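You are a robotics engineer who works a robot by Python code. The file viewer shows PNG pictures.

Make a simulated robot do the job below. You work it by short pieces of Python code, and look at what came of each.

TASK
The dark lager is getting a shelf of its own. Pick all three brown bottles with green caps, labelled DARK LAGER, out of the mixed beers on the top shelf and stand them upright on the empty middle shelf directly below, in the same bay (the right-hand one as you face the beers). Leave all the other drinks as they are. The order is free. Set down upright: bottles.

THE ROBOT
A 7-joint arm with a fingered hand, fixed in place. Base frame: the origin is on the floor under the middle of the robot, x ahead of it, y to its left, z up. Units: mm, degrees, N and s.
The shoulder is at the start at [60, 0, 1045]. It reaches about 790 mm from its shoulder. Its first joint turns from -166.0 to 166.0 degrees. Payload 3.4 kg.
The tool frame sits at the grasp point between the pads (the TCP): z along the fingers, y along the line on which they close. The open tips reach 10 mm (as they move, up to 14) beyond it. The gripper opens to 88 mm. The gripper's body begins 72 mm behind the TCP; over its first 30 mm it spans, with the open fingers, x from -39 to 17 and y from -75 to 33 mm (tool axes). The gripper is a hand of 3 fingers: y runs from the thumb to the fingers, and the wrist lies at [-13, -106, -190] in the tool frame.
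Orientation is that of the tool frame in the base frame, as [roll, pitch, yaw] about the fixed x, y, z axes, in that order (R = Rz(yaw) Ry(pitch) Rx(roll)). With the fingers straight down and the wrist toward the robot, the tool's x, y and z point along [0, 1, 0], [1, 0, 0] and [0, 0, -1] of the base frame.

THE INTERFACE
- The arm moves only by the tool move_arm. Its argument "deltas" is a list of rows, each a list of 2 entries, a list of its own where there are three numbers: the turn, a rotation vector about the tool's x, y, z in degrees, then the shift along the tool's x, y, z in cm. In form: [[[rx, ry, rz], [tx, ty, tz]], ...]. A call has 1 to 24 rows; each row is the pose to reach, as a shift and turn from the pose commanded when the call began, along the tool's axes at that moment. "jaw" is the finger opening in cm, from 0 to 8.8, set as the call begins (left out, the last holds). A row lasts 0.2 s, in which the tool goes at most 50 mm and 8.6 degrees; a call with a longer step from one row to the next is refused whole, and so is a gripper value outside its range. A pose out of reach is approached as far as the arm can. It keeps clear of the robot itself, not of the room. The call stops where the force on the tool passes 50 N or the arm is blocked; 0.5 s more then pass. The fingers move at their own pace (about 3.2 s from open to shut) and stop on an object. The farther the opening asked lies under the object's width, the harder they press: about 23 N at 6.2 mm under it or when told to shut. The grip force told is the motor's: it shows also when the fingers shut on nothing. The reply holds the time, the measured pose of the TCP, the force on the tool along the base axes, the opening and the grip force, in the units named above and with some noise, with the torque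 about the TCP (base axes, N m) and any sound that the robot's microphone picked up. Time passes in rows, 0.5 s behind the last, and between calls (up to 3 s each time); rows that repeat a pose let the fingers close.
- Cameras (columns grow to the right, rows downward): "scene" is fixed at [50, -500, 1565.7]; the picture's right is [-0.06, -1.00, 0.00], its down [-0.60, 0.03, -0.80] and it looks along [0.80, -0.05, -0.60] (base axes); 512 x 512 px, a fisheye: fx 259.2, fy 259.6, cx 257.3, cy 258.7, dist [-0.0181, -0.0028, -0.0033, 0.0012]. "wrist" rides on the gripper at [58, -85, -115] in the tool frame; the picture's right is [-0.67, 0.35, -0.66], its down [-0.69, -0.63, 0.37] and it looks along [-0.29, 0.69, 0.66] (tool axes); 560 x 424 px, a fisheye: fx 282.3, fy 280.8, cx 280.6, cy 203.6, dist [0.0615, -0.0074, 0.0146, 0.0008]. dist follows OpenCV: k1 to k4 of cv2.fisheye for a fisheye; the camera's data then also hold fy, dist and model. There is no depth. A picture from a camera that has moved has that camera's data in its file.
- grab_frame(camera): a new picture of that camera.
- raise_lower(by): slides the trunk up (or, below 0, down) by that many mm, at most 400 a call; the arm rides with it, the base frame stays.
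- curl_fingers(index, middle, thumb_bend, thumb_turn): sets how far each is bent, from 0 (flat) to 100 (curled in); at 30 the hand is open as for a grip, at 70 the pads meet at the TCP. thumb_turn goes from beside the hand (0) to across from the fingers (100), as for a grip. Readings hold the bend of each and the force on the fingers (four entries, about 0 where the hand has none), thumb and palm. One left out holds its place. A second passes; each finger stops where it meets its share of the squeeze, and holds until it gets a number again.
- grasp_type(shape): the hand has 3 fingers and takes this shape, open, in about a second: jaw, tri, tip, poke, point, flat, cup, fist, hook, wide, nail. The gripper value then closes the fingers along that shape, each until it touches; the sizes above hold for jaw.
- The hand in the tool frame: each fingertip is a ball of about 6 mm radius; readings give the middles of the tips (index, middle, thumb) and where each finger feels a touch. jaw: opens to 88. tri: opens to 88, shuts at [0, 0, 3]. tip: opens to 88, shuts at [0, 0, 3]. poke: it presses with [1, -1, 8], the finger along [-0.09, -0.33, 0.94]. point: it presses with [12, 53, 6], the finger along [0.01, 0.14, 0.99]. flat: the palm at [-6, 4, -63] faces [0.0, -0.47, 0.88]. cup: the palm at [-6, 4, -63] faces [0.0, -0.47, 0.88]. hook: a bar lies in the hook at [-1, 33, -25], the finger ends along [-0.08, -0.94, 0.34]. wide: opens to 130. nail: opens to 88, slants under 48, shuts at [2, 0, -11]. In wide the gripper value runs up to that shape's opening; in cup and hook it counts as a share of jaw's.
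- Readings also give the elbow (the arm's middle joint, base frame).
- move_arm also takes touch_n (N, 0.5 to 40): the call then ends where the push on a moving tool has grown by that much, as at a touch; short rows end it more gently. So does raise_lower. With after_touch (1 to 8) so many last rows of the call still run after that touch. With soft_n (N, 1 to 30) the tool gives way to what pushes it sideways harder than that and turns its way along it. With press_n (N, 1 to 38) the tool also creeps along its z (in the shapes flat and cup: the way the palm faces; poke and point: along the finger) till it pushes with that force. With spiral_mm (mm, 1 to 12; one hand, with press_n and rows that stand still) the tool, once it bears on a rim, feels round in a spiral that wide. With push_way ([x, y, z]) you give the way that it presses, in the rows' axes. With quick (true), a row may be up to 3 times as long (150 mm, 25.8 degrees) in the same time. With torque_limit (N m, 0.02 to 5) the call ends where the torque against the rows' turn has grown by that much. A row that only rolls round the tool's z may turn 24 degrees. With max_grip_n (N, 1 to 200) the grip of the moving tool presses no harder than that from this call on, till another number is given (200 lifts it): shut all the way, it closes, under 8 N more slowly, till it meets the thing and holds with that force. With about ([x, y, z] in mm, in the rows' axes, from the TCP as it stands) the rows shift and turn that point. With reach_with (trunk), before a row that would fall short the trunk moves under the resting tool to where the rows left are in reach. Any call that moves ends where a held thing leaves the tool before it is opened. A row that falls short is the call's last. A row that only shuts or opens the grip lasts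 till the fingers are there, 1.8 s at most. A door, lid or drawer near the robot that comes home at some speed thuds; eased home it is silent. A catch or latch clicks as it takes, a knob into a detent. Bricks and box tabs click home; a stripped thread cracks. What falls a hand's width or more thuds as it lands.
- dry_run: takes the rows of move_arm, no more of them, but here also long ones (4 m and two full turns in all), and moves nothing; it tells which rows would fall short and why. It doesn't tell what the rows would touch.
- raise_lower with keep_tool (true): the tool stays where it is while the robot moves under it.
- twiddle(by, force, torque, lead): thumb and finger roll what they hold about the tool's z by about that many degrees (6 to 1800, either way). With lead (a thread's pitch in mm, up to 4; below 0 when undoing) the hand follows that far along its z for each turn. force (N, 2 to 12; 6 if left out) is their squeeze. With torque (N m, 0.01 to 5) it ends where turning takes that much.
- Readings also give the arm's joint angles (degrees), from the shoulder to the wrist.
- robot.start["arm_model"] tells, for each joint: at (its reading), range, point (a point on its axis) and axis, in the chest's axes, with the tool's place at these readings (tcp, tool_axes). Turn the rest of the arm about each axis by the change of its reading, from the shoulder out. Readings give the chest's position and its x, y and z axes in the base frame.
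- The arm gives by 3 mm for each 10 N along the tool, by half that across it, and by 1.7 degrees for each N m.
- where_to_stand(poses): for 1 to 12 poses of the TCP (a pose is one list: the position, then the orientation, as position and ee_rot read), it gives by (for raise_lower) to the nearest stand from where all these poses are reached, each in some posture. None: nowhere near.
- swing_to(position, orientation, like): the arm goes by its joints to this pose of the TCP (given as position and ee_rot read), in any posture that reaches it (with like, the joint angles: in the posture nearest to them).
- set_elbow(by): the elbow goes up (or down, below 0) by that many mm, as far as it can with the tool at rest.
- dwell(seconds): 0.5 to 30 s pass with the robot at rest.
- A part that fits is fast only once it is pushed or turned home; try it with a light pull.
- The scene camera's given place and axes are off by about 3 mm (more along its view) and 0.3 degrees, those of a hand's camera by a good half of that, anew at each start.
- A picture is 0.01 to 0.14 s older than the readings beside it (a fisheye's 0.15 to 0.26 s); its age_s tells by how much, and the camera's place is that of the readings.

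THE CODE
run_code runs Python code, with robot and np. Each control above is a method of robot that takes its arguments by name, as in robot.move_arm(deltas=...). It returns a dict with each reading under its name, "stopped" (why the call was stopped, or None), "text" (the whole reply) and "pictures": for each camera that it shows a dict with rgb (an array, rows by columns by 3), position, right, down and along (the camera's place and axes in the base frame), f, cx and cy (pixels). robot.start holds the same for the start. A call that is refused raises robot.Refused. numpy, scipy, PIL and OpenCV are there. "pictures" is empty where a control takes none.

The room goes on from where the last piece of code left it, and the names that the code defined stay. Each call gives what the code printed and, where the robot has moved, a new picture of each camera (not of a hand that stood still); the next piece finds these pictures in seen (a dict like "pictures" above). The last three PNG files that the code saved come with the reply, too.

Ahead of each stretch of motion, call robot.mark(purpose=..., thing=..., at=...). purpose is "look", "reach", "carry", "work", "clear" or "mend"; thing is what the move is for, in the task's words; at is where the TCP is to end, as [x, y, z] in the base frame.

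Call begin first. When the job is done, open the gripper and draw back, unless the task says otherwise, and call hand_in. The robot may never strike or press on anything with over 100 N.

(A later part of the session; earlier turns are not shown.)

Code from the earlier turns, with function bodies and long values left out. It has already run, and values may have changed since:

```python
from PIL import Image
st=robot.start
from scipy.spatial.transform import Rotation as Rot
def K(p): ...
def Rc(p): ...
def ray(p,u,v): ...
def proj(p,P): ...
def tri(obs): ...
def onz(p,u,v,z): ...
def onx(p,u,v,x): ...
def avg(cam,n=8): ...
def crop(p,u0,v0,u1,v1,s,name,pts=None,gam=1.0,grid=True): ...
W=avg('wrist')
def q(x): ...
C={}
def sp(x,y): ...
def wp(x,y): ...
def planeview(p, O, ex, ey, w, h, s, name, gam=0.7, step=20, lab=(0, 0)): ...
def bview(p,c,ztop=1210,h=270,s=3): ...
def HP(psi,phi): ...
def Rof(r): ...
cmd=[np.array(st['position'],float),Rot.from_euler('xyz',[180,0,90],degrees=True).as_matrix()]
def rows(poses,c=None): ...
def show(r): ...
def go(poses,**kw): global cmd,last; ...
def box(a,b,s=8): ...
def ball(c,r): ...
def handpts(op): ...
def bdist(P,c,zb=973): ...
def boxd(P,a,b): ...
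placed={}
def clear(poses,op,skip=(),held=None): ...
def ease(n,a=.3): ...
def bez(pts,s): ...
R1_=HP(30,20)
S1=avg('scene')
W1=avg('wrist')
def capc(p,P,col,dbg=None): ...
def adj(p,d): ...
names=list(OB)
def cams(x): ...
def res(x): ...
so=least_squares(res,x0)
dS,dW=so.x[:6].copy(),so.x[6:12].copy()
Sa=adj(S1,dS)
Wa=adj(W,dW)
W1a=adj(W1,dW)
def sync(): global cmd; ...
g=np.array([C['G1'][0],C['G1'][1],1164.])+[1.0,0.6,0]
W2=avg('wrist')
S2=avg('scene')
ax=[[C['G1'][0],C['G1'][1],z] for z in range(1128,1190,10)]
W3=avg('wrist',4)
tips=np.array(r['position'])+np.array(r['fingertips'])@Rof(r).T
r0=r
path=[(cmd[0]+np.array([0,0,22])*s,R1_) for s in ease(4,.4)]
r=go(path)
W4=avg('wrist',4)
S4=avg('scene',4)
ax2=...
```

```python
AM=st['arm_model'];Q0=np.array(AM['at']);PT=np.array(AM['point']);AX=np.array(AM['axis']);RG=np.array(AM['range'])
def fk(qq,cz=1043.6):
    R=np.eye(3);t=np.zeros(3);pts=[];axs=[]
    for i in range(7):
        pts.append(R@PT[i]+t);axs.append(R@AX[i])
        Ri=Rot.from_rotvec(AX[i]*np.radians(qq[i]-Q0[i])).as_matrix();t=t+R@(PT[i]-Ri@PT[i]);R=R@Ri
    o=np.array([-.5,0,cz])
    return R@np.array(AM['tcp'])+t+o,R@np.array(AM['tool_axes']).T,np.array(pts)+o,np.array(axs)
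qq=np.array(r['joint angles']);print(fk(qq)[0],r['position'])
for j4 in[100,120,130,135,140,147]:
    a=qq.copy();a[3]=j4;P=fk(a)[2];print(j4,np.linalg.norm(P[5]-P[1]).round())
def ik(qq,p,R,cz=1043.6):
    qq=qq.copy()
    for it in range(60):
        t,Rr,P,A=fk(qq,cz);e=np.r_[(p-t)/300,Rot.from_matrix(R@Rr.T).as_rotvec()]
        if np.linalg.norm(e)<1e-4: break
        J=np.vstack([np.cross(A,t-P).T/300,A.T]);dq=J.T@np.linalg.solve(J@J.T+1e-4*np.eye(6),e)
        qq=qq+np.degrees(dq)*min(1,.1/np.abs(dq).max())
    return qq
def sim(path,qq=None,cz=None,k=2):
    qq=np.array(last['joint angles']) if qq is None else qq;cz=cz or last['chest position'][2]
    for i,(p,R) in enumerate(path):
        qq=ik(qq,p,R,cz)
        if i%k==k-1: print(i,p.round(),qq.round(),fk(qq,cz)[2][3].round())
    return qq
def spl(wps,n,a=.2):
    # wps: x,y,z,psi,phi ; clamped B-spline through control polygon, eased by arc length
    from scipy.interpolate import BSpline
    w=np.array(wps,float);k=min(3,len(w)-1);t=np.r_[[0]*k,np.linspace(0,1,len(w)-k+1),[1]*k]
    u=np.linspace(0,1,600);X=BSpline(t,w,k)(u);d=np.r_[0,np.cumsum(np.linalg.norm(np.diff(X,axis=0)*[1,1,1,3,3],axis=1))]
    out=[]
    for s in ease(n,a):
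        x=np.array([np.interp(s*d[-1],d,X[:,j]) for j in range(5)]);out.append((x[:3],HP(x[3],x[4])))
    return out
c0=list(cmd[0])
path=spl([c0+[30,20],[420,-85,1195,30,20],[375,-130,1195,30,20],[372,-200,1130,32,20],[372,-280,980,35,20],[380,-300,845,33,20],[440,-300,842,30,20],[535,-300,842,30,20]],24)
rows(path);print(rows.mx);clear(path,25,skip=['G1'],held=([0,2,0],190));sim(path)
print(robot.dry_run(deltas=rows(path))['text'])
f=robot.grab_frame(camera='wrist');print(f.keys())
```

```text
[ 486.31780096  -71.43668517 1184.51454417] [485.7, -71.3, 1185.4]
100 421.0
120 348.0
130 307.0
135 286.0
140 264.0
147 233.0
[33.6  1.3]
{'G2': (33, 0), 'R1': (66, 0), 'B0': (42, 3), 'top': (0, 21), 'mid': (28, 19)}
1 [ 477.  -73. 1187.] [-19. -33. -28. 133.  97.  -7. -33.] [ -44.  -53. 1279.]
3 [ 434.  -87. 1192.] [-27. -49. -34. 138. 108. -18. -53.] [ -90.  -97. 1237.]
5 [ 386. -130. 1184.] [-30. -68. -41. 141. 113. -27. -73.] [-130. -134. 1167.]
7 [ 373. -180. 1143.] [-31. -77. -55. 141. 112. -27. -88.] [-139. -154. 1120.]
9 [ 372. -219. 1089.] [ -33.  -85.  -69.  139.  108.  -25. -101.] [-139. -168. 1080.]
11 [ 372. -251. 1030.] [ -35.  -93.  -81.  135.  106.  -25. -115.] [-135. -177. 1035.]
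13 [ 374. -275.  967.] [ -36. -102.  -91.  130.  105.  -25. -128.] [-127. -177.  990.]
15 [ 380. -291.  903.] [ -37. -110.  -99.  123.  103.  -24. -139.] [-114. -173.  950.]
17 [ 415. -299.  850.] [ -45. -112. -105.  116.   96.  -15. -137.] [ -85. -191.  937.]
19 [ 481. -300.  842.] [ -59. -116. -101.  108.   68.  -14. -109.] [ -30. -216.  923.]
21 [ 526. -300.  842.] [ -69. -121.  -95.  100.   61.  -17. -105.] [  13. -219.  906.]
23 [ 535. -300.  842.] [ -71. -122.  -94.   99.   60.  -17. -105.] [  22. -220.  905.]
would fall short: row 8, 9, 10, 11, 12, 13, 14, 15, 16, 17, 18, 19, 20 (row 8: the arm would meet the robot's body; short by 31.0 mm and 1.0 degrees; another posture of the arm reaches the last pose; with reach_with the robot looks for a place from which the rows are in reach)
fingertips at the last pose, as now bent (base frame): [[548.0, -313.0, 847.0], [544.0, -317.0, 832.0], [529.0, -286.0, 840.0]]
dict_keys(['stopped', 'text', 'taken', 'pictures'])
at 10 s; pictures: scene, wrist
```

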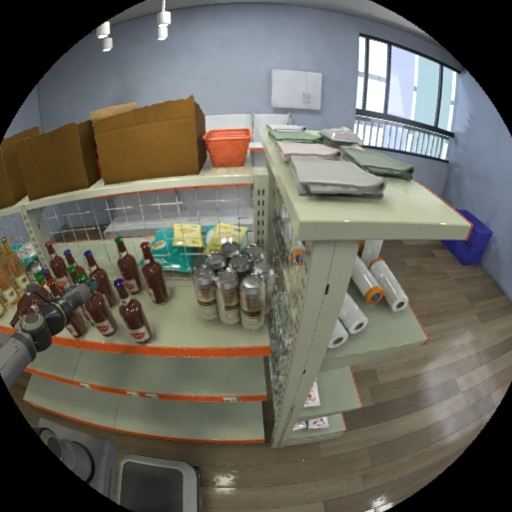

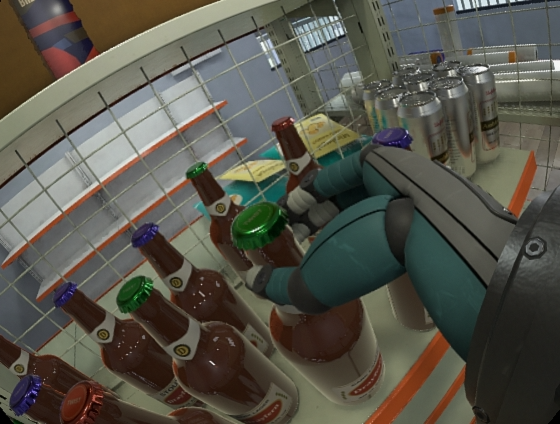

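```python
def handpts(op):
    h=op/2
    return np.vstack([box([-17,h,-20],[13,h+22,14]),box([-24,h,-72],[20,min(62,h+35),-20]),box([-9,-h-26,-20],[9,-h,14]),box([-15,-65,-72],[15,-h,-20]),box([-39,-75,-110],[20,40,-72]),ball([61,-92,-122],26),ball([-13,-64,-134],50),ball([-13,-106,-190],60)])
ZT,ZM=976,630
def bdist(P,c,zb=ZT):
    r=np.hypot(P[:,0]-c[0],P[:,1]-c[1]);z=P[:,2]-zb
    zz=np.linspace(0,216,55);rr=np.interp(zz,[0,118,138,150,204,216],[33.5,33.5,28,17.5,14,14])
    return np.min(np.hypot(np.maximum(r[:,None]-rr,0),z[:,None]-zz))
def clear(poses,op,skip=(),held=None):
    H=handpts(op);res={}
    for i,(p,R) in enumerate(poses):
        PP={'':p+H@R.T}
        if held is not None:
            a=np.linspace(0,6.28,36);zz=np.linspace(0,216,22);rr=np.interp(zz,[0,118,138,150,204,216],[33.5,33.5,28,17.5,14,14])
            PP['bottle-']=np.stack([(rr[:,None]*np.cos(a)).ravel(),(rr[:,None]*np.sin(a)).ravel(),np.repeat(zz,36)-held[1]],1)+p+R@np.array(held[0])
        for k,P in PP.items():
            d={n:bdist(P,c) for n,c in C.items() if n not in skip and n not in placed}
            d.update({n+'p':bdist(P,c,ZM) for n,c in placed.items() if n not in skip})
            d['top']=boxd(P,[438,-560,942],[800,1200,ZT]);d['mid']=boxd(P,[438,-560,595],[800,1200,ZM])
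            for n,v in d.items():
                if k+n not in res or v<res[k+n][0]: res[k+n]=(round(float(v)),i)
    print({n:v for n,v in res.items() if v[0]<60})
path=spl([c0+[30,20],[420,-75,1200,30,20],[375,-130,1225,30,20],[380,-270,1243,30,20]],14,.3)
rows(path);print(rows.mx);clear(path,25,skip=['G1'],held=([0,2,0],190));qe=sim(path)
p2=spl([[380,-270,1243,30,20],[480,-275,1243,30,20],[512,-280,1240,30,20],[512,-280,1218,30,20]],8)
sim(p2,qe);clear([(p-[0,0,400],R) for p,R in p2],25,skip=['G1'],held=([0,2,0],190))
print(robot.dry_run(deltas=rows(path+p2))['text'])
```

```text
[26.4  0. ]
{'B0': (39, 0), 'bottle-G2': (33, 0), 'bottle-B0': (30, 7), 'bottle-top': (20, 0)}
1 [ 477.  -72. 1188.] [-19. -33. -28. 133.  97.  -8. -33.] [ -44.  -54. 1279.]
3 [ 439.  -85. 1199.] [-28. -48. -34. 136. 108. -18. -53.] [ -84.  -98. 1241.]
5 [ 405. -121. 1214.] [-33. -61. -39. 135. 115. -28. -70.] [-109. -135. 1193.]
7 [ 387. -169. 1226.] [-37. -69. -43. 129. 119. -35. -83.] [-113. -159. 1161.]
9 [ 380. -221. 1236.] [-42. -73. -48. 120. 121. -40. -94.] [-104. -180. 1143.]
11 [ 380. -261. 1242.] [ -46.  -75.  -51.  112.  122.  -44. -101.] [ -91. -195. 1134.]
13 [ 380. -270. 1243.] [ -47.  -75.  -51.  110.  122.  -44. -103.] [ -88. -198. 1132.]
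1 [ 407. -271. 1243.] [ -51.  -72.  -54.  108.  120.  -42. -101.] [ -70. -205. 1145.]
3 [ 451. -274. 1242.] [-58. -67. -59. 103. 118. -38. -99.] [ -37. -214. 1163.]
5 [ 495. -278. 1236.] [-67. -63. -65.  97. 116. -34. -97.] [-1.000e+00 -2.200e+02  1.174e+03]
7 [ 512. -280. 1218.] [-69. -63. -69.  96. 114. -31. -96.] [   9. -223. 1173.]
{'top': (31, 6), 'bottle-mid': (0, 7)}
every row is in reach
fingertips at the last pose, as now bent (base frame): [[525.0, -293.0, 1223.0], [521.0, -297.0, 1208.0], [505.0, -266.0, 1216.0]]
at 10 s; pictures: scene, wrist
```

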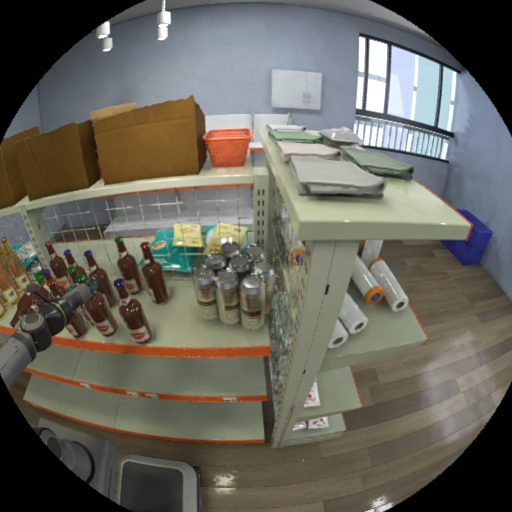

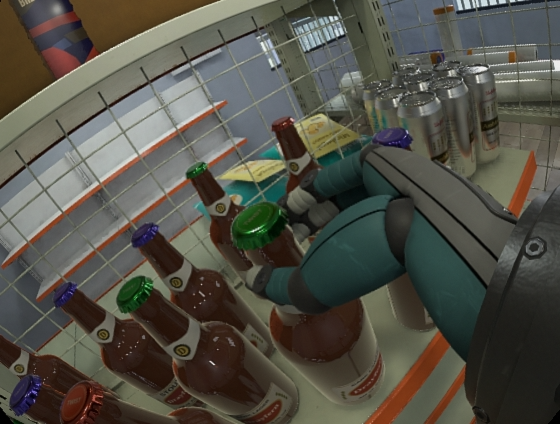

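```python
def heldcap(p):
    T=np.array(last['position'])+[0,0,24]
    return np.round(capc(p,T,'G'),2)
print(heldcap(W4))
r=robot.dwell(seconds=1.0);last=r;show(r)
W5=avg('wrist',4);print(heldcap(W5))
a=np.hstack([W4['rgb'][180:424,210:410],W5['rgb'][180:424,210:410],np.clip(128+3*(W5['rgb'].astype(int)-W4['rgb']),0,255).astype(np.uint8)[180:424,210:410]])
Image.fromarray(a).resize((1800,732),Image.LANCZOS).save('d.png')
```

```text
[258.6  224.86]
stopped None
t 11.1
position [485.7, -71.5, 1185.7]
ee_rot [179.4, -69.9, 30.7]
wrist_force [0.2, -0.3, -6.7]
moment [0.02, 0.06, 0.03]
opening 21.0
gripper_force 23.4
finger forces [12.8, 7.9, 0.0, 0.0, 19.6, 0.0]
fingertips [[6.1, 17.1, 3.6], [-9.0, 20.7, 3.3], [0.3, -15.3, 2.2]]
joint angles [-17.6, -29.7, -27.5, 132.1, 87.3, -5.5, -22.1]
elbow [-35.9, -43.8, 1286.3]
chest position [-0.2, -0.2, 1043.5]
mean force [-0.01, 0.01, -7.01]
touch [[5.4, 15.0, 1.3], [-10.3, 17.3, 3.7], [0.3, -11.6, 1.9]]
[260.1  225.04]
at 11 s; pictures: scene, wrist, d.png
```

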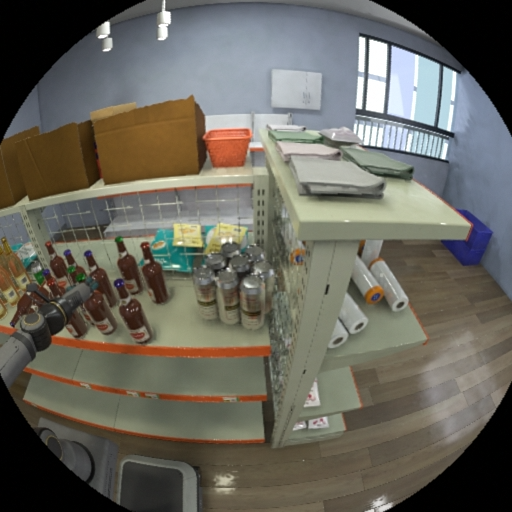

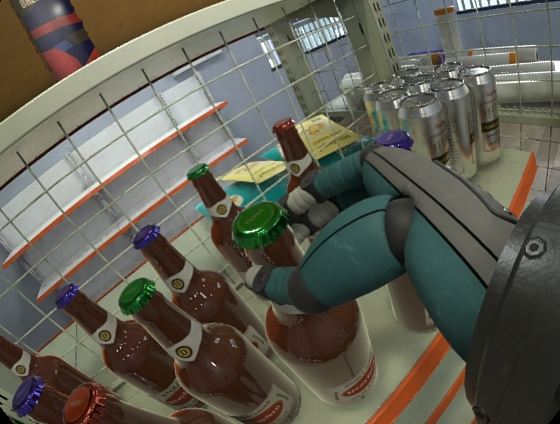

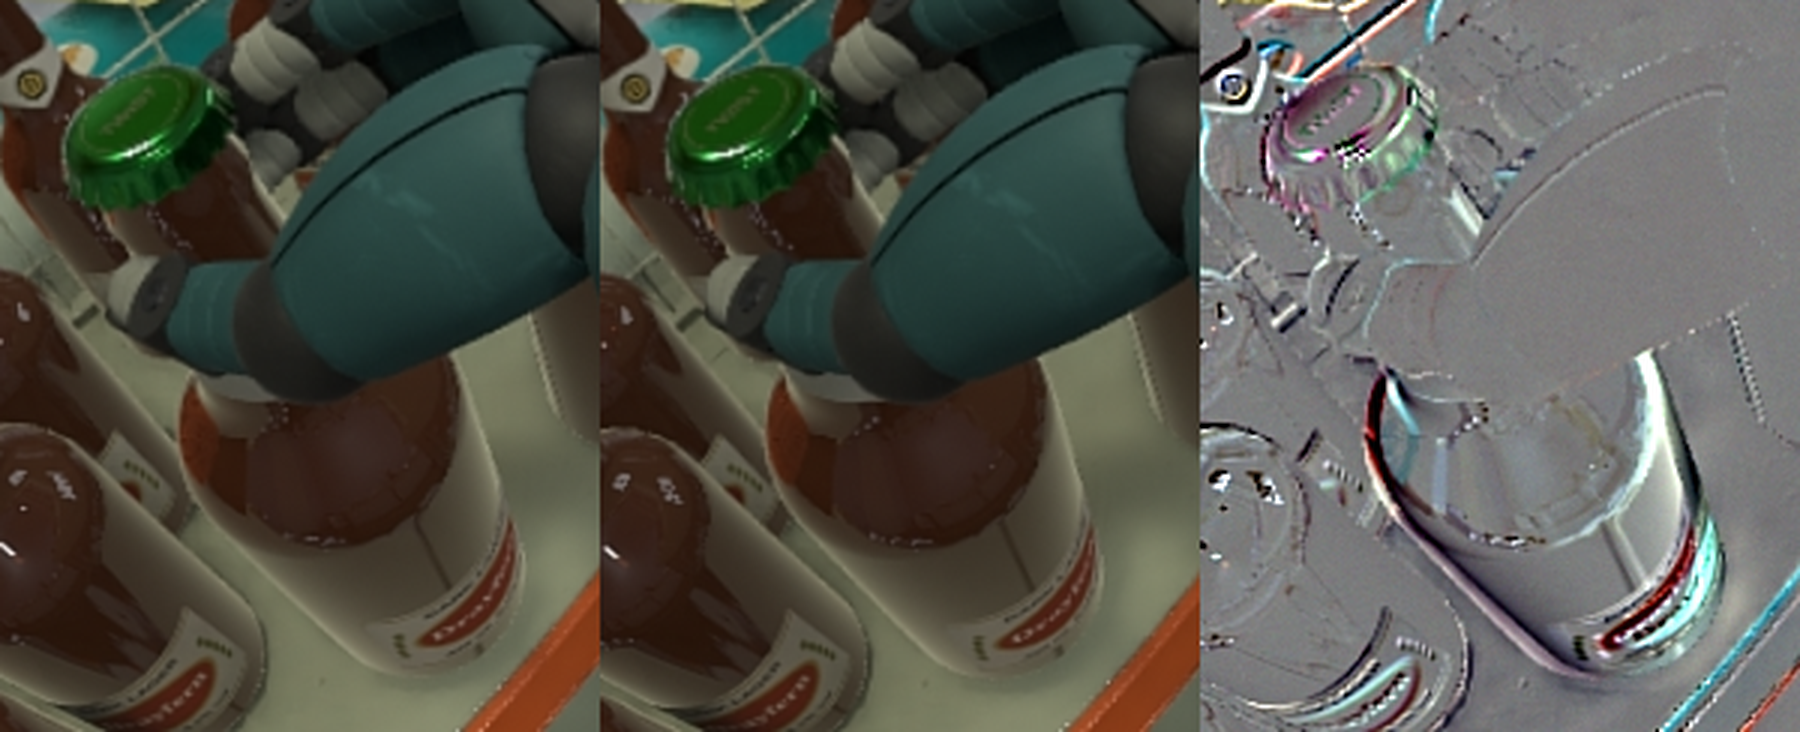

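```python
r=robot.dwell(seconds=1.2);last=r;show(r)
W6=avg('wrist',4);S6=avg('scene',4);print(heldcap(W6))
a=np.hstack([W5['rgb'][180:424,210:410],W6['rgb'][180:424,210:410],np.clip(128+3*(W6['rgb'].astype(int)-W5['rgb']),0,255).astype(np.uint8)[180:424,210:410]])
Image.fromarray(a).resize((1800,732),Image.LANCZOS).save('d.png')
cc=np.array(r['position'])+Rof(r)@[0,2,1]
Image.fromarray(np.hstack([bview(adj(S6,dS),cc,1240,300),bview(adj(W6,dW),cc,1240,300)])).save('b.png')
```

```text
stopped None
t 12.3
position [485.6, -71.4, 1185.7]
ee_rot [179.4, -69.9, 30.7]
wrist_force [-0.1, -0.9, -6.6]
moment [-0.02, 0.05, 0.0]
opening 21.0
gripper_force 22.8
finger forces [12.6, 7.9, 0.1, 0.0, 19.5, 0.0]
fingertips [[6.1, 17.1, 3.6], [-9.0, 20.7, 3.3], [2.2, -15.4, 2.4]]
joint angles [-17.6, -29.7, -27.5, 132.1, 87.3, -5.5, -22.0]
elbow [-35.9, -43.8, 1286.3]
chest position [-0.2, -0.2, 1043.5]
mean force [0.1, -0.06, -7.29]
touch [[4.3, 14.4, 0.6], [-11.1, 17.1, 4.4], [-0.2, -10.8, 1.4]]
[258.89 223.72]
at 12 s; pictures: scene, wrist, d.png, b.png
```

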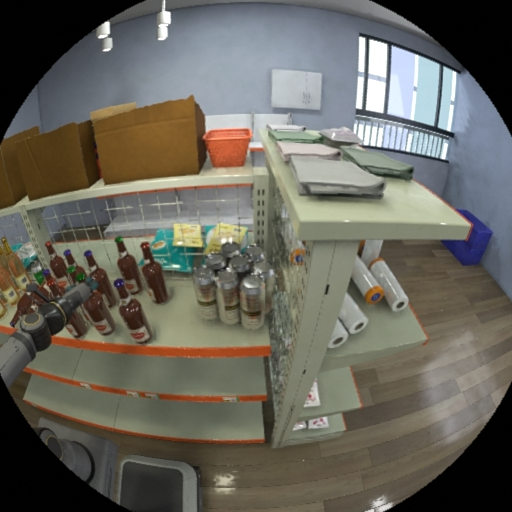

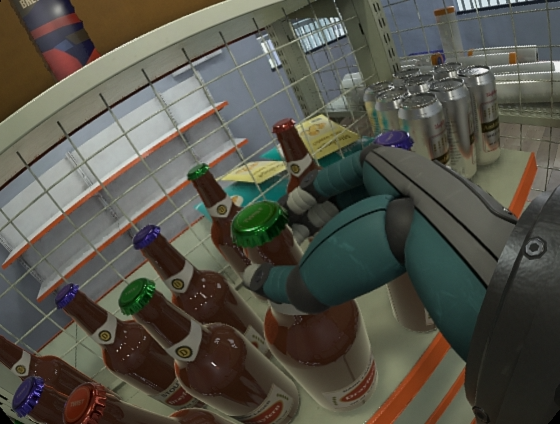

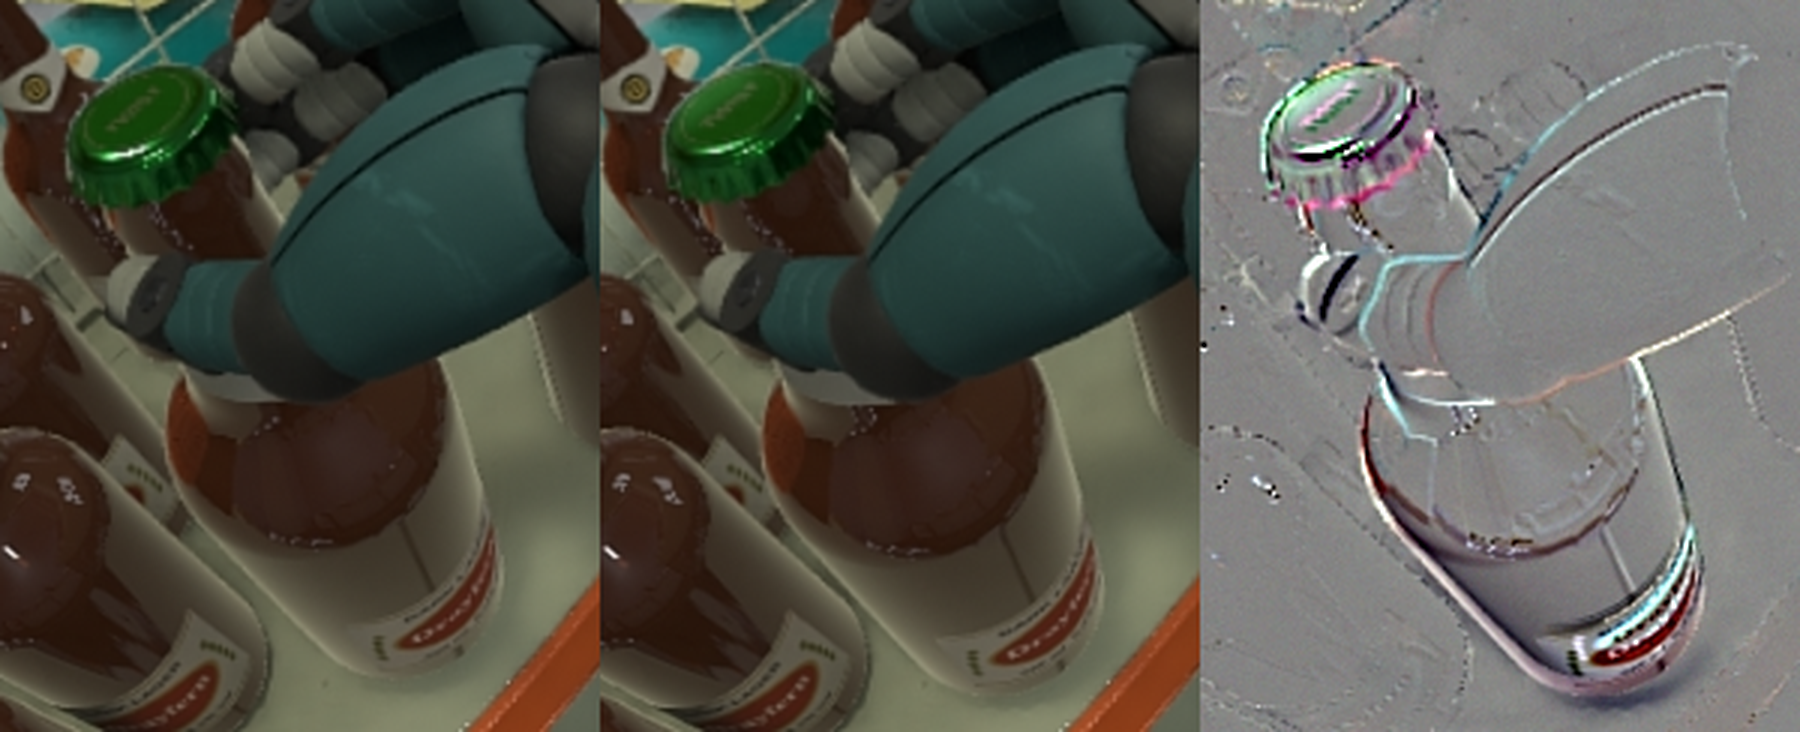

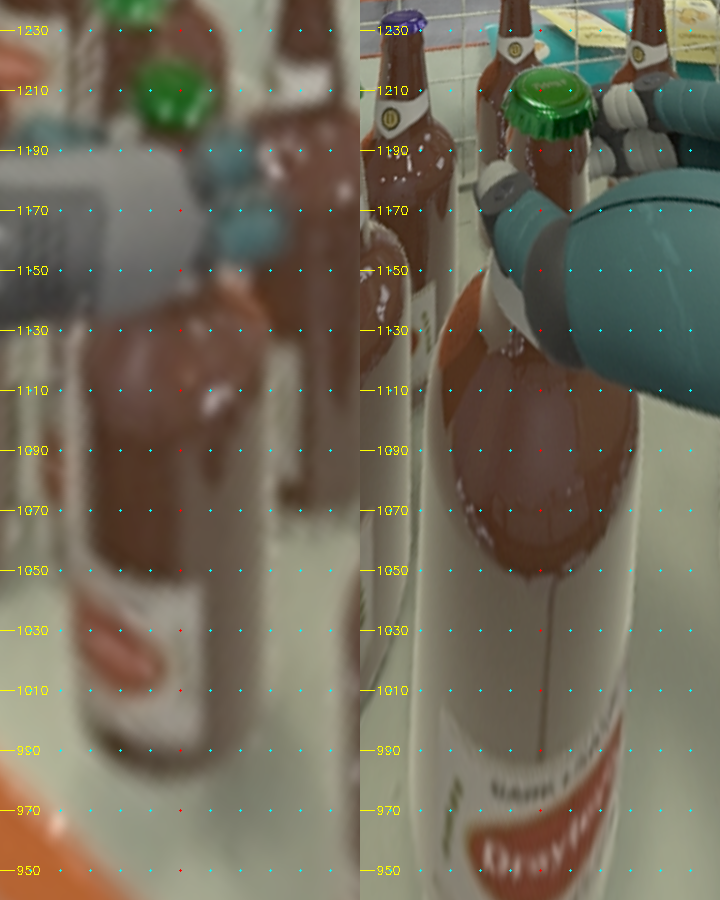

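```python
r=go(path)
print(r.get('touch'));W7=avg('wrist',4);print(heldcap(W7))
```

```text
stopped None
t 16.0
position [380.0, -269.1, 1242.3]
ee_rot [179.4, -69.9, 30.7]
wrist_force [-0.7, 0.3, -7.3]
moment [-0.04, 0.04, -0.02]
opening 22.0
gripper_force 23.9
finger forces [12.8, 7.8, 0.1, 0.0, 19.5, 0.0]
fingertips [[3.3, 18.3, 2.6], [-9.0, 20.7, 3.3], [2.2, -15.4, 2.4]]
joint angles [27.7, -15.1, -33.8, 110.4, 67.4, 50.2, -9.4]
elbow [14.7, 0.3, 1302.3]
chest position [1.1, 0.5, 1044.2]
touch [[3.7, 14.5, 1.7], [-9.3, 16.4, 3.8], [0.0, -11.0, 2.0]]
joints allow a turn about the tool's z of [100.0, -160.0]
[[3.7, 14.5, 1.7], [-9.3, 16.4, 3.8], [0.0, -11.0, 2.0]]
[258.81 224.38]
at 16 s; pictures: scene, wrist
```

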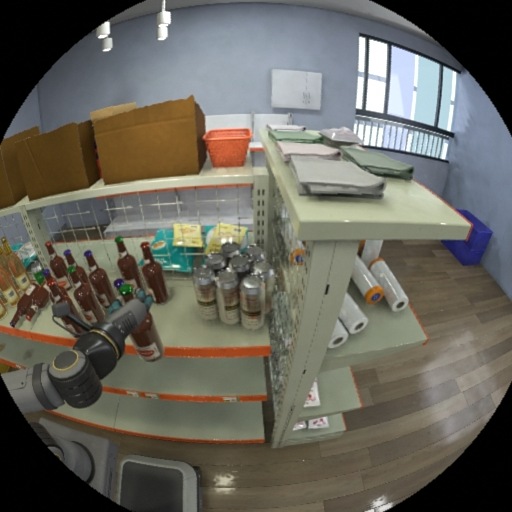

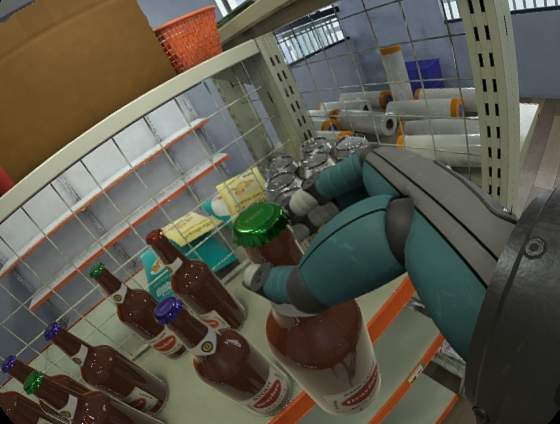

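```python
X,e=tri([sp(1195,882),wp(326,728)]);print('floor thing',X.round(),e)
assert X[2]<500
r=robot.raise_lower(by=-400);last=r;show(r)
cmd[0]=cmd[0]+[0,0,r['chest position'][2]-1044.2]
W8=avg('wrist',4);S8=avg('scene',4);print(heldcap(W8),cmd[0])
crop(adj(W8,dW),0,0,560,424,3,'w.png',gam=.7,pts=[[452,y,630] for y in range(-554,300,20)]+[[440,y,945] for y in range(-554,300,20)])
```

```text
floor thing [ 226. -198.   71.] [0.9, 0.9]
stopped None
t 21.4
position [379.0, -269.7, 842.4]
ee_rot [179.4, -69.9, 30.7]
wrist_force [-0.1, 0.5, -7.5]
moment [-0.02, 0.04, 0.02]
opening 21.5
gripper_force 22.6
finger forces [13.2, 7.2, 0.1, 0.0, 19.2, 0.0]
fingertips [[3.3, 18.3, 2.6], [-10.5, 19.8, 3.2], [0.6, -14.7, 3.0]]
joint angles [29.2, -14.8, -32.7, 110.3, 67.8, 50.7, -9.6]
elbow [16.9, 5.1, 904.9]
chest position [-0.2, 0.2, 645.1]
touch [[4.0, 15.2, 0.4], [-9.6, 16.8, 3.5], [-1.4, -11.4, 2.8]]
[260.45 225.06] [ 380.  -270.   843.9]
at 21 s; pictures: scene, wrist, w.png
```

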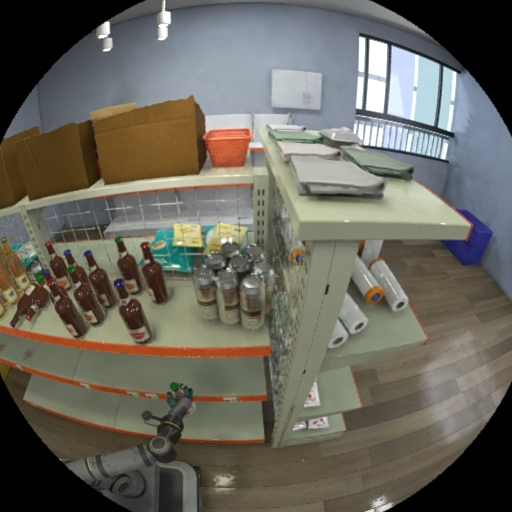

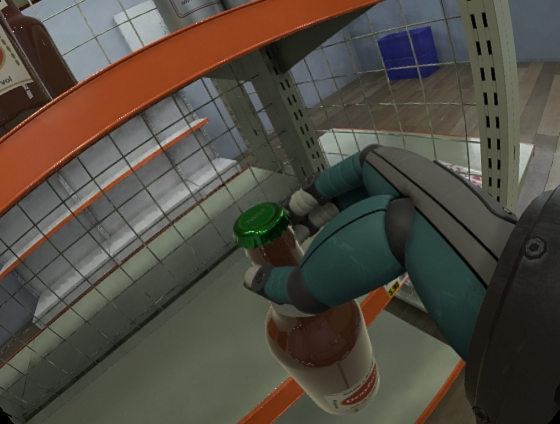

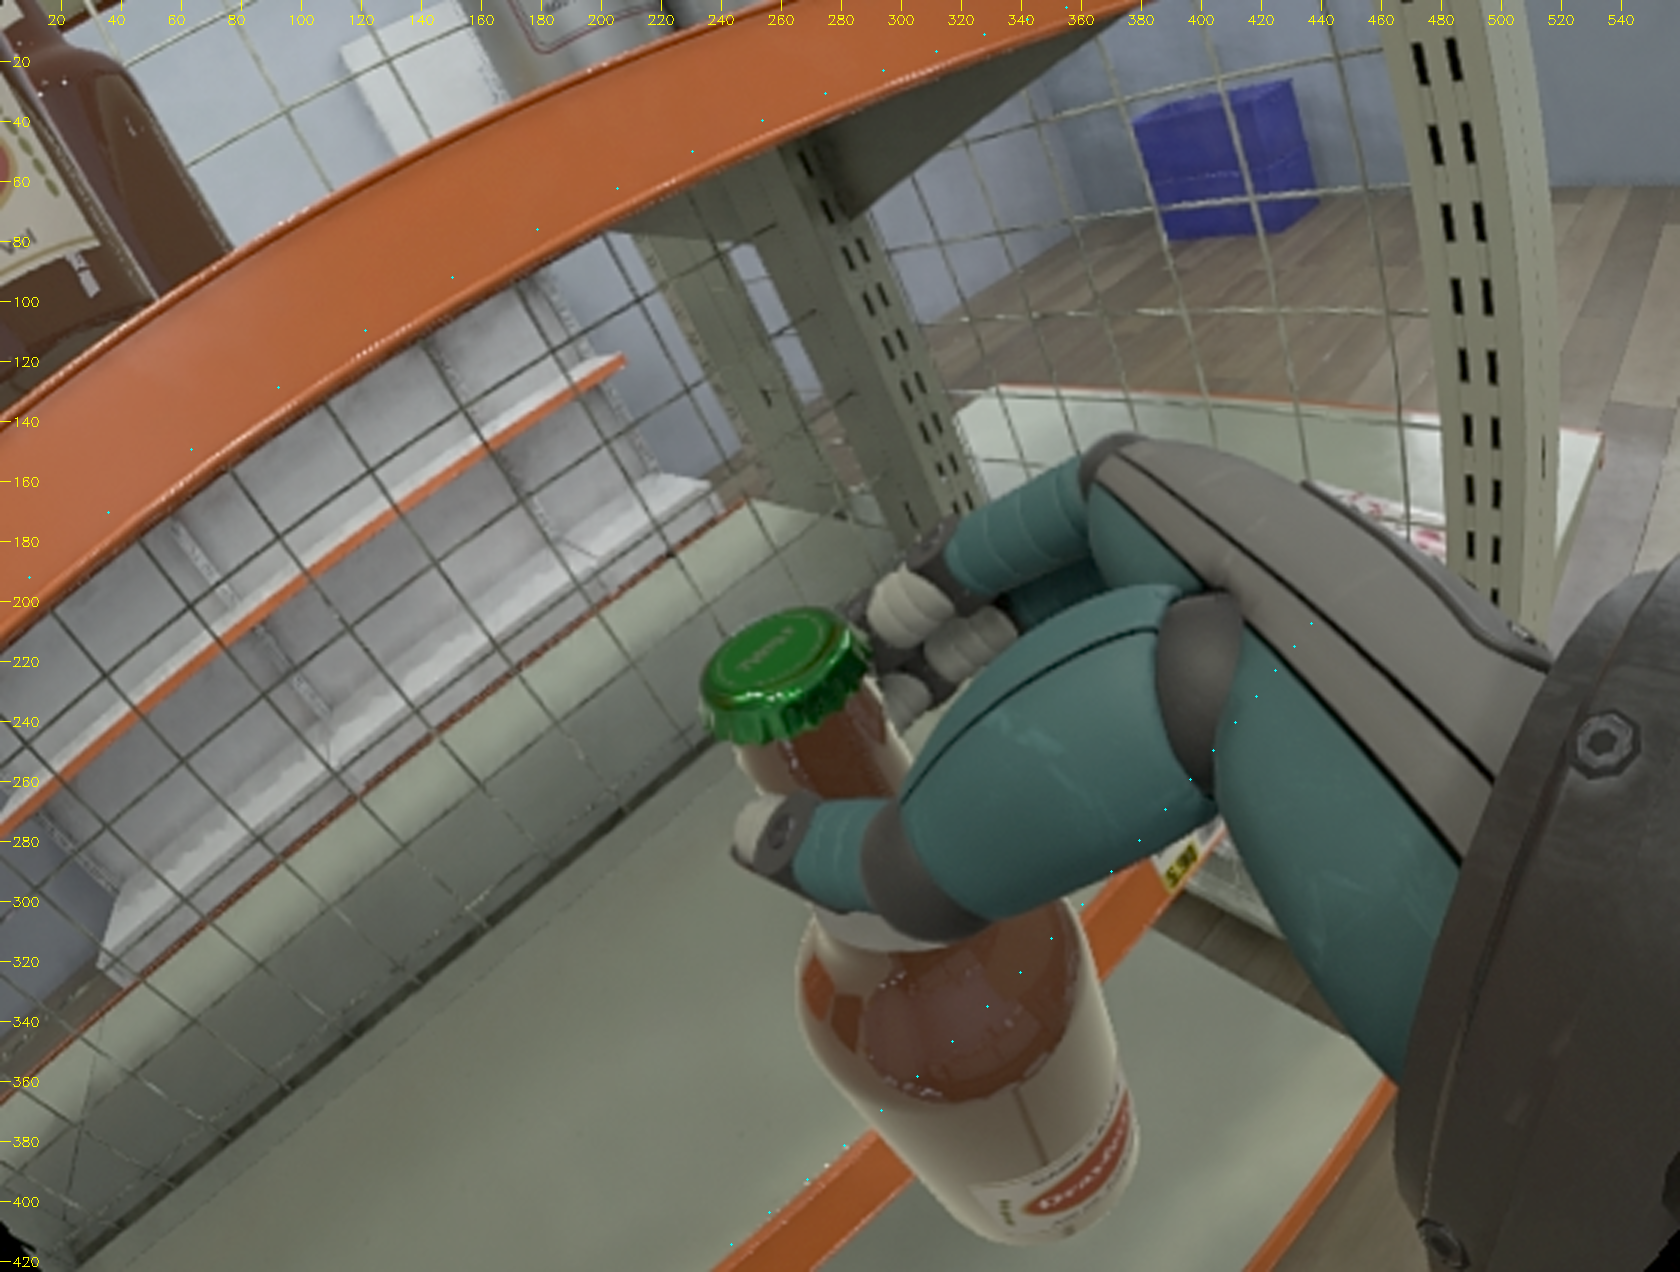

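```python
c0=list(cmd[0])
path=spl([c0+[30,20],[450,-275,845,30,20],[512,-280,845,30,20],[512,-280,827,30,20]],9,.35)
rows(path);print(rows.mx);clear(path,25,skip=['G1'],held=([0,2,0],190))
d=robot.dry_run(deltas=rows(path))['text'];assert d.startswith('every'),d
r=go(path)
if r['wrist_force'][2]<-4.5 and not r['stopped']:
    r=go([(cmd[0]-[0,0,1.5*i],cmd[1]) for i in range(1,15)],touch_n=4)
print(r['text'])
```

```text
[23.6  0. ]
{'top': (30, 8), 'bottle-mid': (7, 8)}
stopped None
t 24.0
position [513.6, -280.1, 826.2]
ee_rot [179.4, -69.9, 30.7]
wrist_force [0.1, 0.0, -7.7]
moment [-0.1, 0.03, -0.04]
opening 21.4
gripper_force 22.9
finger forces [13.3, 7.2, 0.0, 0.0, 19.1, 0.1]
fingertips [[3.3, 18.3, 2.6], [-10.5, 19.8, 3.2], [0.6, -14.7, 3.0]]
joint angles [23.3, 6.0, -27.8, 95.1, 80.6, 41.9, -10.5]
elbow [107.9, -37.0, 901.0]
chest position [0.1, 0.1, 645.1]
touch [[3.9, 15.1, 1.1], [-9.1, 17.5, 4.1], [-0.4, -11.9, 2.6]]
joints allow a turn about the tool's z of [80.0, -130.0]
stopped stopped in row 7: the force on the tool changed by as much as was asked; the commanded pose now lies on the row's line, as far along as the tool got
t 25.9
position [513.1, -280.5, 820.7]
ee_rot [179.4, -69.9, 30.7]
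wrist_force [0.2, -0.5, -5.0]
moment [-0.09, 0.02, 0.01]
opening 21.4
gripper_force 22.9
finger forces [13.4, 7.3, 0.1, 0.0, 19.2, 0.0]
fingertips [[3.3, 18.3, 2.6], [-10.5, 19.8, 3.2], [0.6, -14.7, 3.0]]
joint angles [23.3, 5.8, -27.7, 96.3, 81.7, 41.7, -12.1]
elbow [107.9, -37.0, 901.0]
chest position [-0.0, 0.2, 645.1]
touch [[3.9, 14.6, 0.4], [-9.6, 17.5, 4.4], [-1.8, -11.3, 1.6]]
joints allow a turn about the tool's z of [80.0, -130.0]
stopped in row 7 the force on the tool changed by as much as was asked; the commanded pose now lies on the row's line, as far along as the tool got
t: 25.9
position: [513.1, -280.5, 820.7]
ee_rot: [179.4, -69.9, 30.7]
wrist_force: [0.2, -0.5, -5.0]
moment: [-0.09, 0.02, 0.01]
opening: 21.4
gripper_force: 22.9
shape: jaw
bend: [60.0, 57.0, 62.0, 100.0]
finger forces: [13.4, 7.3, 0.1, 0.0, 19.2, 0.0]
fingertips: [[3.3, 18.3, 2.6], [-10.5, 19.8, 3.2], [0.6, -14.7, 3.0]]
touch: [[3.9, 14.6, 0.4], [-9.6, 17.5, 4.4], [-1.8, -11.3, 1.6]]
joint angles: [23.3, 5.8, -27.7, 96.3, 81.7, 41.7, -12.1]
elbow: [107.9, -37.0, 901.0]
joints allow a turn about the tool's z of: [80.0, -130.0]
trunk travel left (down, up): [-119.0, 471.0]
chest position: [-0.0, 0.2, 645.1]
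chest axes: [[1.0, 0.0, 0.0001], [0.0, 1.0, 0.0001], [-0.0001, -0.0001, 1.0]]
stopped in row 7: the force on the tool changed by as much as was asked; the commanded pose now lies on the row's line, as far along as the tool got
at 26 s; pictures: scene, wrist
```

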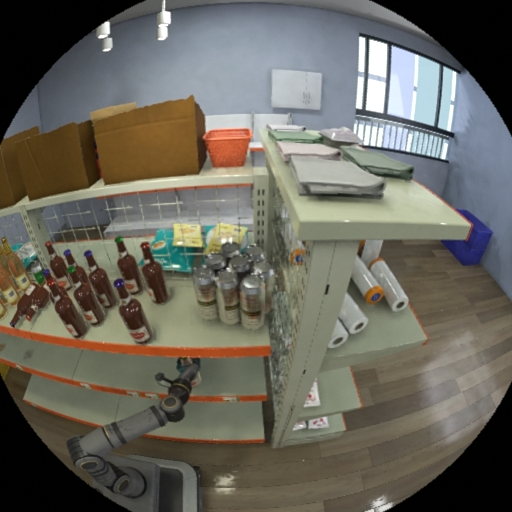

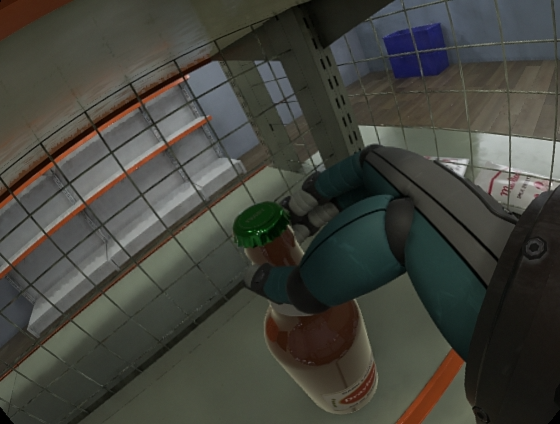

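```python
r=go([(cmd[0]-[0,0,2.0],cmd[1])])
robot.mark(purpose='clear',thing='front DARK LAGER bottle (green cap)',at=[383,-110,885])
r=go([tuple(cmd)],jaw=5.5)
W9=avg('wrist',4)
cp=capc(adj(W9,dW),np.array([513,-282,842.5]),'G');placed['G1']=onz(adj(W9,dW),*cp,842.5);print(placed)
Image.fromarray(bview(adj(W9,dW),placed['G1'],880,360)).save('b.png')
```

```text
stopped None
t 26.4
position [511.5, -279.0, 820.4]
ee_rot [179.1, -69.9, 31.0]
wrist_force [0.4, 0.0, -2.1]
moment [-0.03, -0.02, 0.01]
opening 21.4
gripper_force 23.5
finger forces [13.5, 7.5, 0.1, 0.0, 19.4, 0.0]
fingertips [[3.3, 18.3, 2.6], [-10.5, 19.8, 3.2], [0.6, -14.7, 3.0]]
joint angles [23.4, 5.7, -27.7, 96.6, 81.9, 41.7, -12.4]
elbow [105.1, -37.8, 899.0]
chest position [-0.1, 0.2, 645.2]
touch [[4.5, 15.0, 1.2], [-10.3, 17.3, 3.7], [-0.1, -10.7, 1.3]]
joints allow a turn about the tool's z of [80.0, -130.0]
stopped None
t 28.1
position [511.0, -278.9, 820.3]
ee_rot [179.4, -70.0, 30.7]
wrist_force [-0.4, 0.4, 0.5]
moment [-0.02, -0.03, 0.01]
opening 55.3
gripper_force 0.0
finger forces [0.1, 0.0, 0.0, 0.1, 0.0, 0.0]
fingertips [[5.6, 34.4, 3.5], [-10.5, 33.7, 2.6], [-0.4, -34.1, 3.2]]
joint angles [23.4, 5.6, -27.7, 96.6, 81.9, 41.7, -12.3]
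elbow [105.1, -37.8, 899.0]
chest position [-0.2, 0.3, 645.1]
mean force [0.29, 0.13, -0.96]
joints allow a turn about the tool's z of [80.0, -130.0]
{'G1': array([ 517.25805923, -269.0288994 ,  842.5       ])}
at 28 s; pictures: scene, wrist, b.png
```

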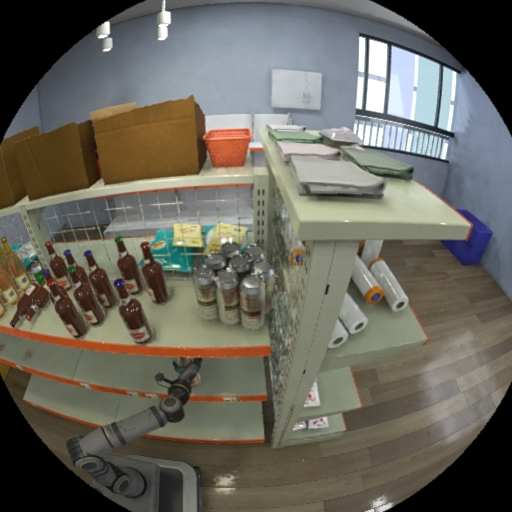

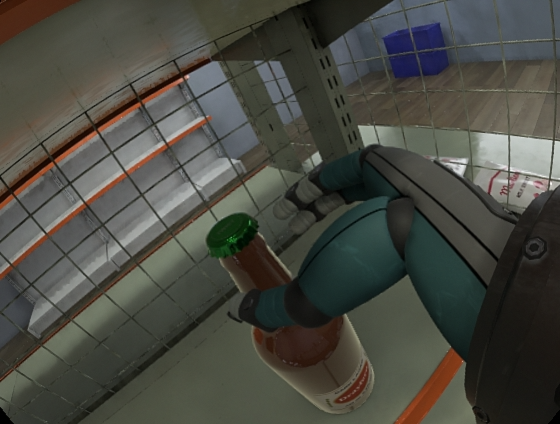

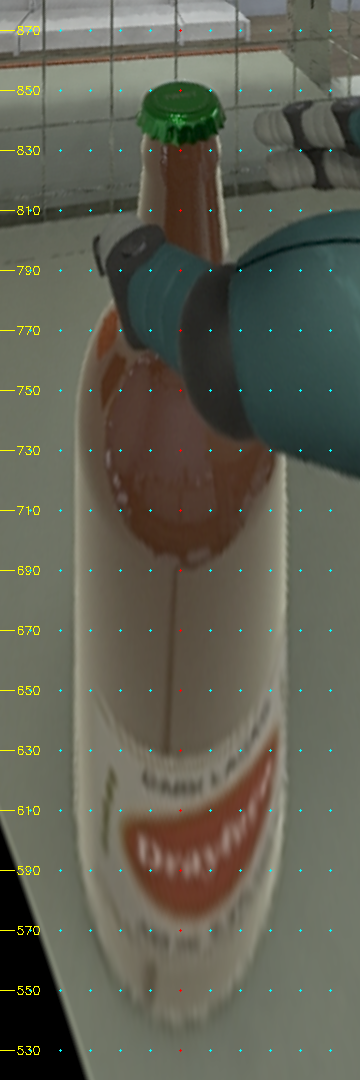

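```python
c0=list(cmd[0])
out=spl([c0+[30,20],[470,-301,822,30,20],[410,-300,835,33,20],[378,-210,870,40,20],[385,-110,890,45,20]],10,.35)
rows(out);print(rows.mx);clear(out,55);qe=sim(out)
g2=np.r_[C['G2'][:2],1164.];R2_=HP(45,20);pre2=g2-45*R2_[:,2]
ap=spl([[385,-110,1190,45,20],[440,-85,1190,45,20],list(pre2)+[45,20]],7,.35)
ap2=[(bez([pre2,g2],s),R2_) for s in ease(4)]
clear(ap+ap2,55);clear([(np.array([385,-110,z]),R2_) for z in range(890,1191,30)],55)
print(robot.dry_run(deltas=rows(out+[(p-[0,0,300],R) for p,R in ap+ap2]))['text'])
sim([(p-[0,0,300],R) for p,R in ap+ap2],qe)
for ps in[40,45,50,55]: clear([(g2,HP(ps,20)),(g2-20*HP(ps,20)[:,2],HP(ps,20))],55)
```

```text
[44.1  3.2]
{'G1p': (4, 0), 'top': (32, 9)}
1 [ 494. -288.  820.] [ 25.   5. -29.  98.  81.  44. -13.] [100. -37. 902.]
3 [ 421. -281.  839.] [ 29.  -4. -33. 103.  75.  55. -12.] [ 59. -21. 907.]
5 [ 387. -207.  867.] [ 29. -20. -27. 110.  64.  56.  -5.] [  0.  14. 901.]
7 [ 384. -130.  886.] [ 29. -30. -18. 116.  58.  53.   5.] [-36.  41. 886.]
9 [ 385. -110.  890.] [ 29. -33. -15. 117.  58.  52.   7.] [-42.  46. 883.]
{'G2': (11, 9), 'B1': (15, 10), 'R1': (2, 10), 'B0': (27, 3), 'B3': (47, 10)}
{'B0': (35, 2), 'top': (6, 2)}
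every row is in reach
fingertips at the last pose, as now bent (base frame): [[570.0, -12.0, 868.0], [566.0, -15.0, 854.0], [521.0, 35.0, 863.0]]
1 [409. -98. 890.] [ 28. -30. -12. 116.  59.  48.   8.] [-34.  42. 887.]
3 [466. -60. 885.] [ 26. -25.  -3. 113.  60.  38.  12.] [-11.  32. 896.]
5 [510. -24. 880.] [ 24. -19.   5. 110.  60.  30.  16.] [ 12.  25. 902.]
7 [518. -17. 877.] [ 24. -18.   7. 109.  59.  28.  17.] [ 17.  23. 903.]
9 [539.   4. 866.] [ 23. -15.  10. 109.  59.  23.  18.] [ 30.  19. 906.]
{'G2': (11, 0), 'B1': (18, 0), 'R1': (0, 0), 'B3': (44, 0)}
{'G2': (11, 0), 'B1': (15, 0), 'R1': (2, 0), 'B0': (57, 1), 'B3': (47, 0)}
{'G2': (11, 0), 'B1': (14, 0), 'R1': (7, 0), 'B0': (51, 1), 'B3': (51, 0)}
{'G2': (11, 0), 'B1': (14, 0), 'R1': (8, 0), 'B0': (48, 1), 'B3': (55, 0)}
at 28 s; pictures: scene, wrist
```

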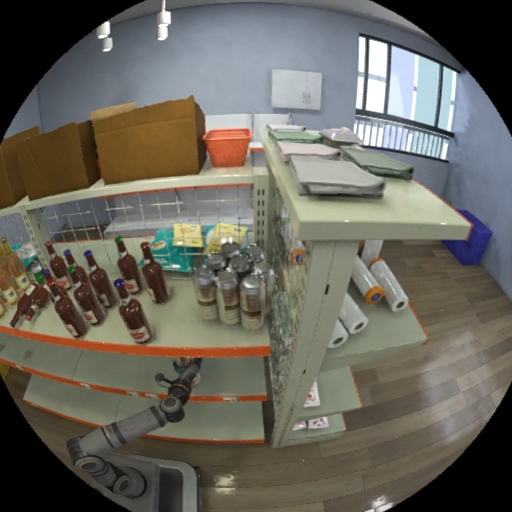

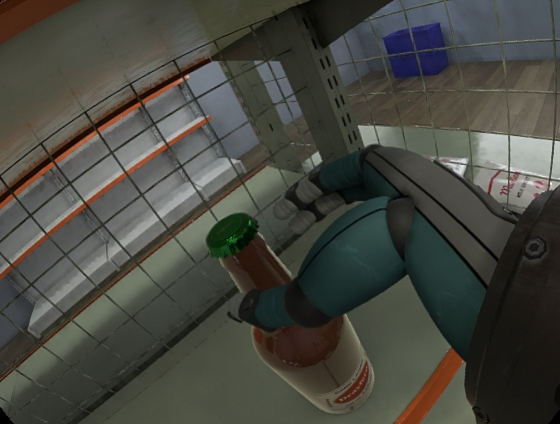

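```python
R2_=HP(52,20);pre2=g2-48*R2_[:,2]
out=spl([c0+[30,20],[470,-301,822,30,20],[410,-300,835,34,20],[368,-210,870,44,20],[372,-100,890,52,20]],11,.35)
rows(out);print(rows.mx);clear(out,55)
ap=spl([[372,-100,1190,52,20],[460,-85,1190,52,20],list(pre2)+[52,20]],7,.35)
ap2=[(bez([pre2,g2],s),R2_) for s in ease(4)]
clear(ap,55);clear([(np.array([372,-100,z]),R2_) for z in range(890,1191,30)],55)
d=robot.dry_run(deltas=rows(out+[(p-[0,0,300],R) for p,R in ap+ap2]))['text'];assert d.startswith('every'),d
robot.mark(purpose='clear',thing='front DARK LAGER bottle (green cap)',at=[372,-100,890])
r=go(out);assert not r['stopped'] and np.linalg.norm(np.array(r['position'])-cmd[0])<6
Wp1=r['pictures']['wrist']
def trunk(by):
    global last
    z0=last['chest position'][2];r=robot.raise_lower(by=by);last=r;show(r);assert not r['stopped']
    cmd[0]=cmd[0]+[0,0,r['chest position'][2]-z0];return r
robot.mark(purpose='reach',thing='second DARK LAGER bottle (green cap)',at=list(map(float,g2.round())))
r=trunk(300)
r=go(ap)
W10=avg('wrist',4);S10=avg('scene',4)
crop(adj(W10,dW),0,0,560,424,3,'w.png',gam=.7,pts=[v for k,v in C.items() if k!='G1'])
```

```text
[42.1  4. ]
{'G1p': (4, 0), 'top': (33, 0)}
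{'G2': (25, 6), 'B1': (48, 6), 'R1': (28, 6), 'B0': (13, 3)}
{'B0': (48, 6), 'top': (16, 2)}
stopped None
t 31.4
position [371.1, -100.2, 891.4]
ee_rot [-179.6, -70.0, 51.3]
wrist_force [0.7, -0.1, -0.1]
moment [0.01, 0.01, 0.0]
opening 55.2
gripper_force 0.0
finger forces [0.0, 0.0, 0.0, 0.0, 0.1, 0.0]
fingertips [[5.6, 34.4, 3.5], [-10.5, 33.7, 2.6], [-0.4, -34.1, 3.2]]
joint angles [27.6, -31.2, -18.5, 115.2, 59.4, 60.4, 2.7]
elbow [-41.2, 42.0, 885.2]
chest position [-0.5, 0.5, 645.1]
joints allow a turn about the tool's z of [90.0, 0.0]
Traceback (most recent call last):
  File "code21", line 11, in <module>
    Wp1=r['pictures']['wrist']
        ~~~~~~~~~~~~~^^^^^^^^^
KeyError: 'wrist'
at 31 s; pictures: scene, wrist
```

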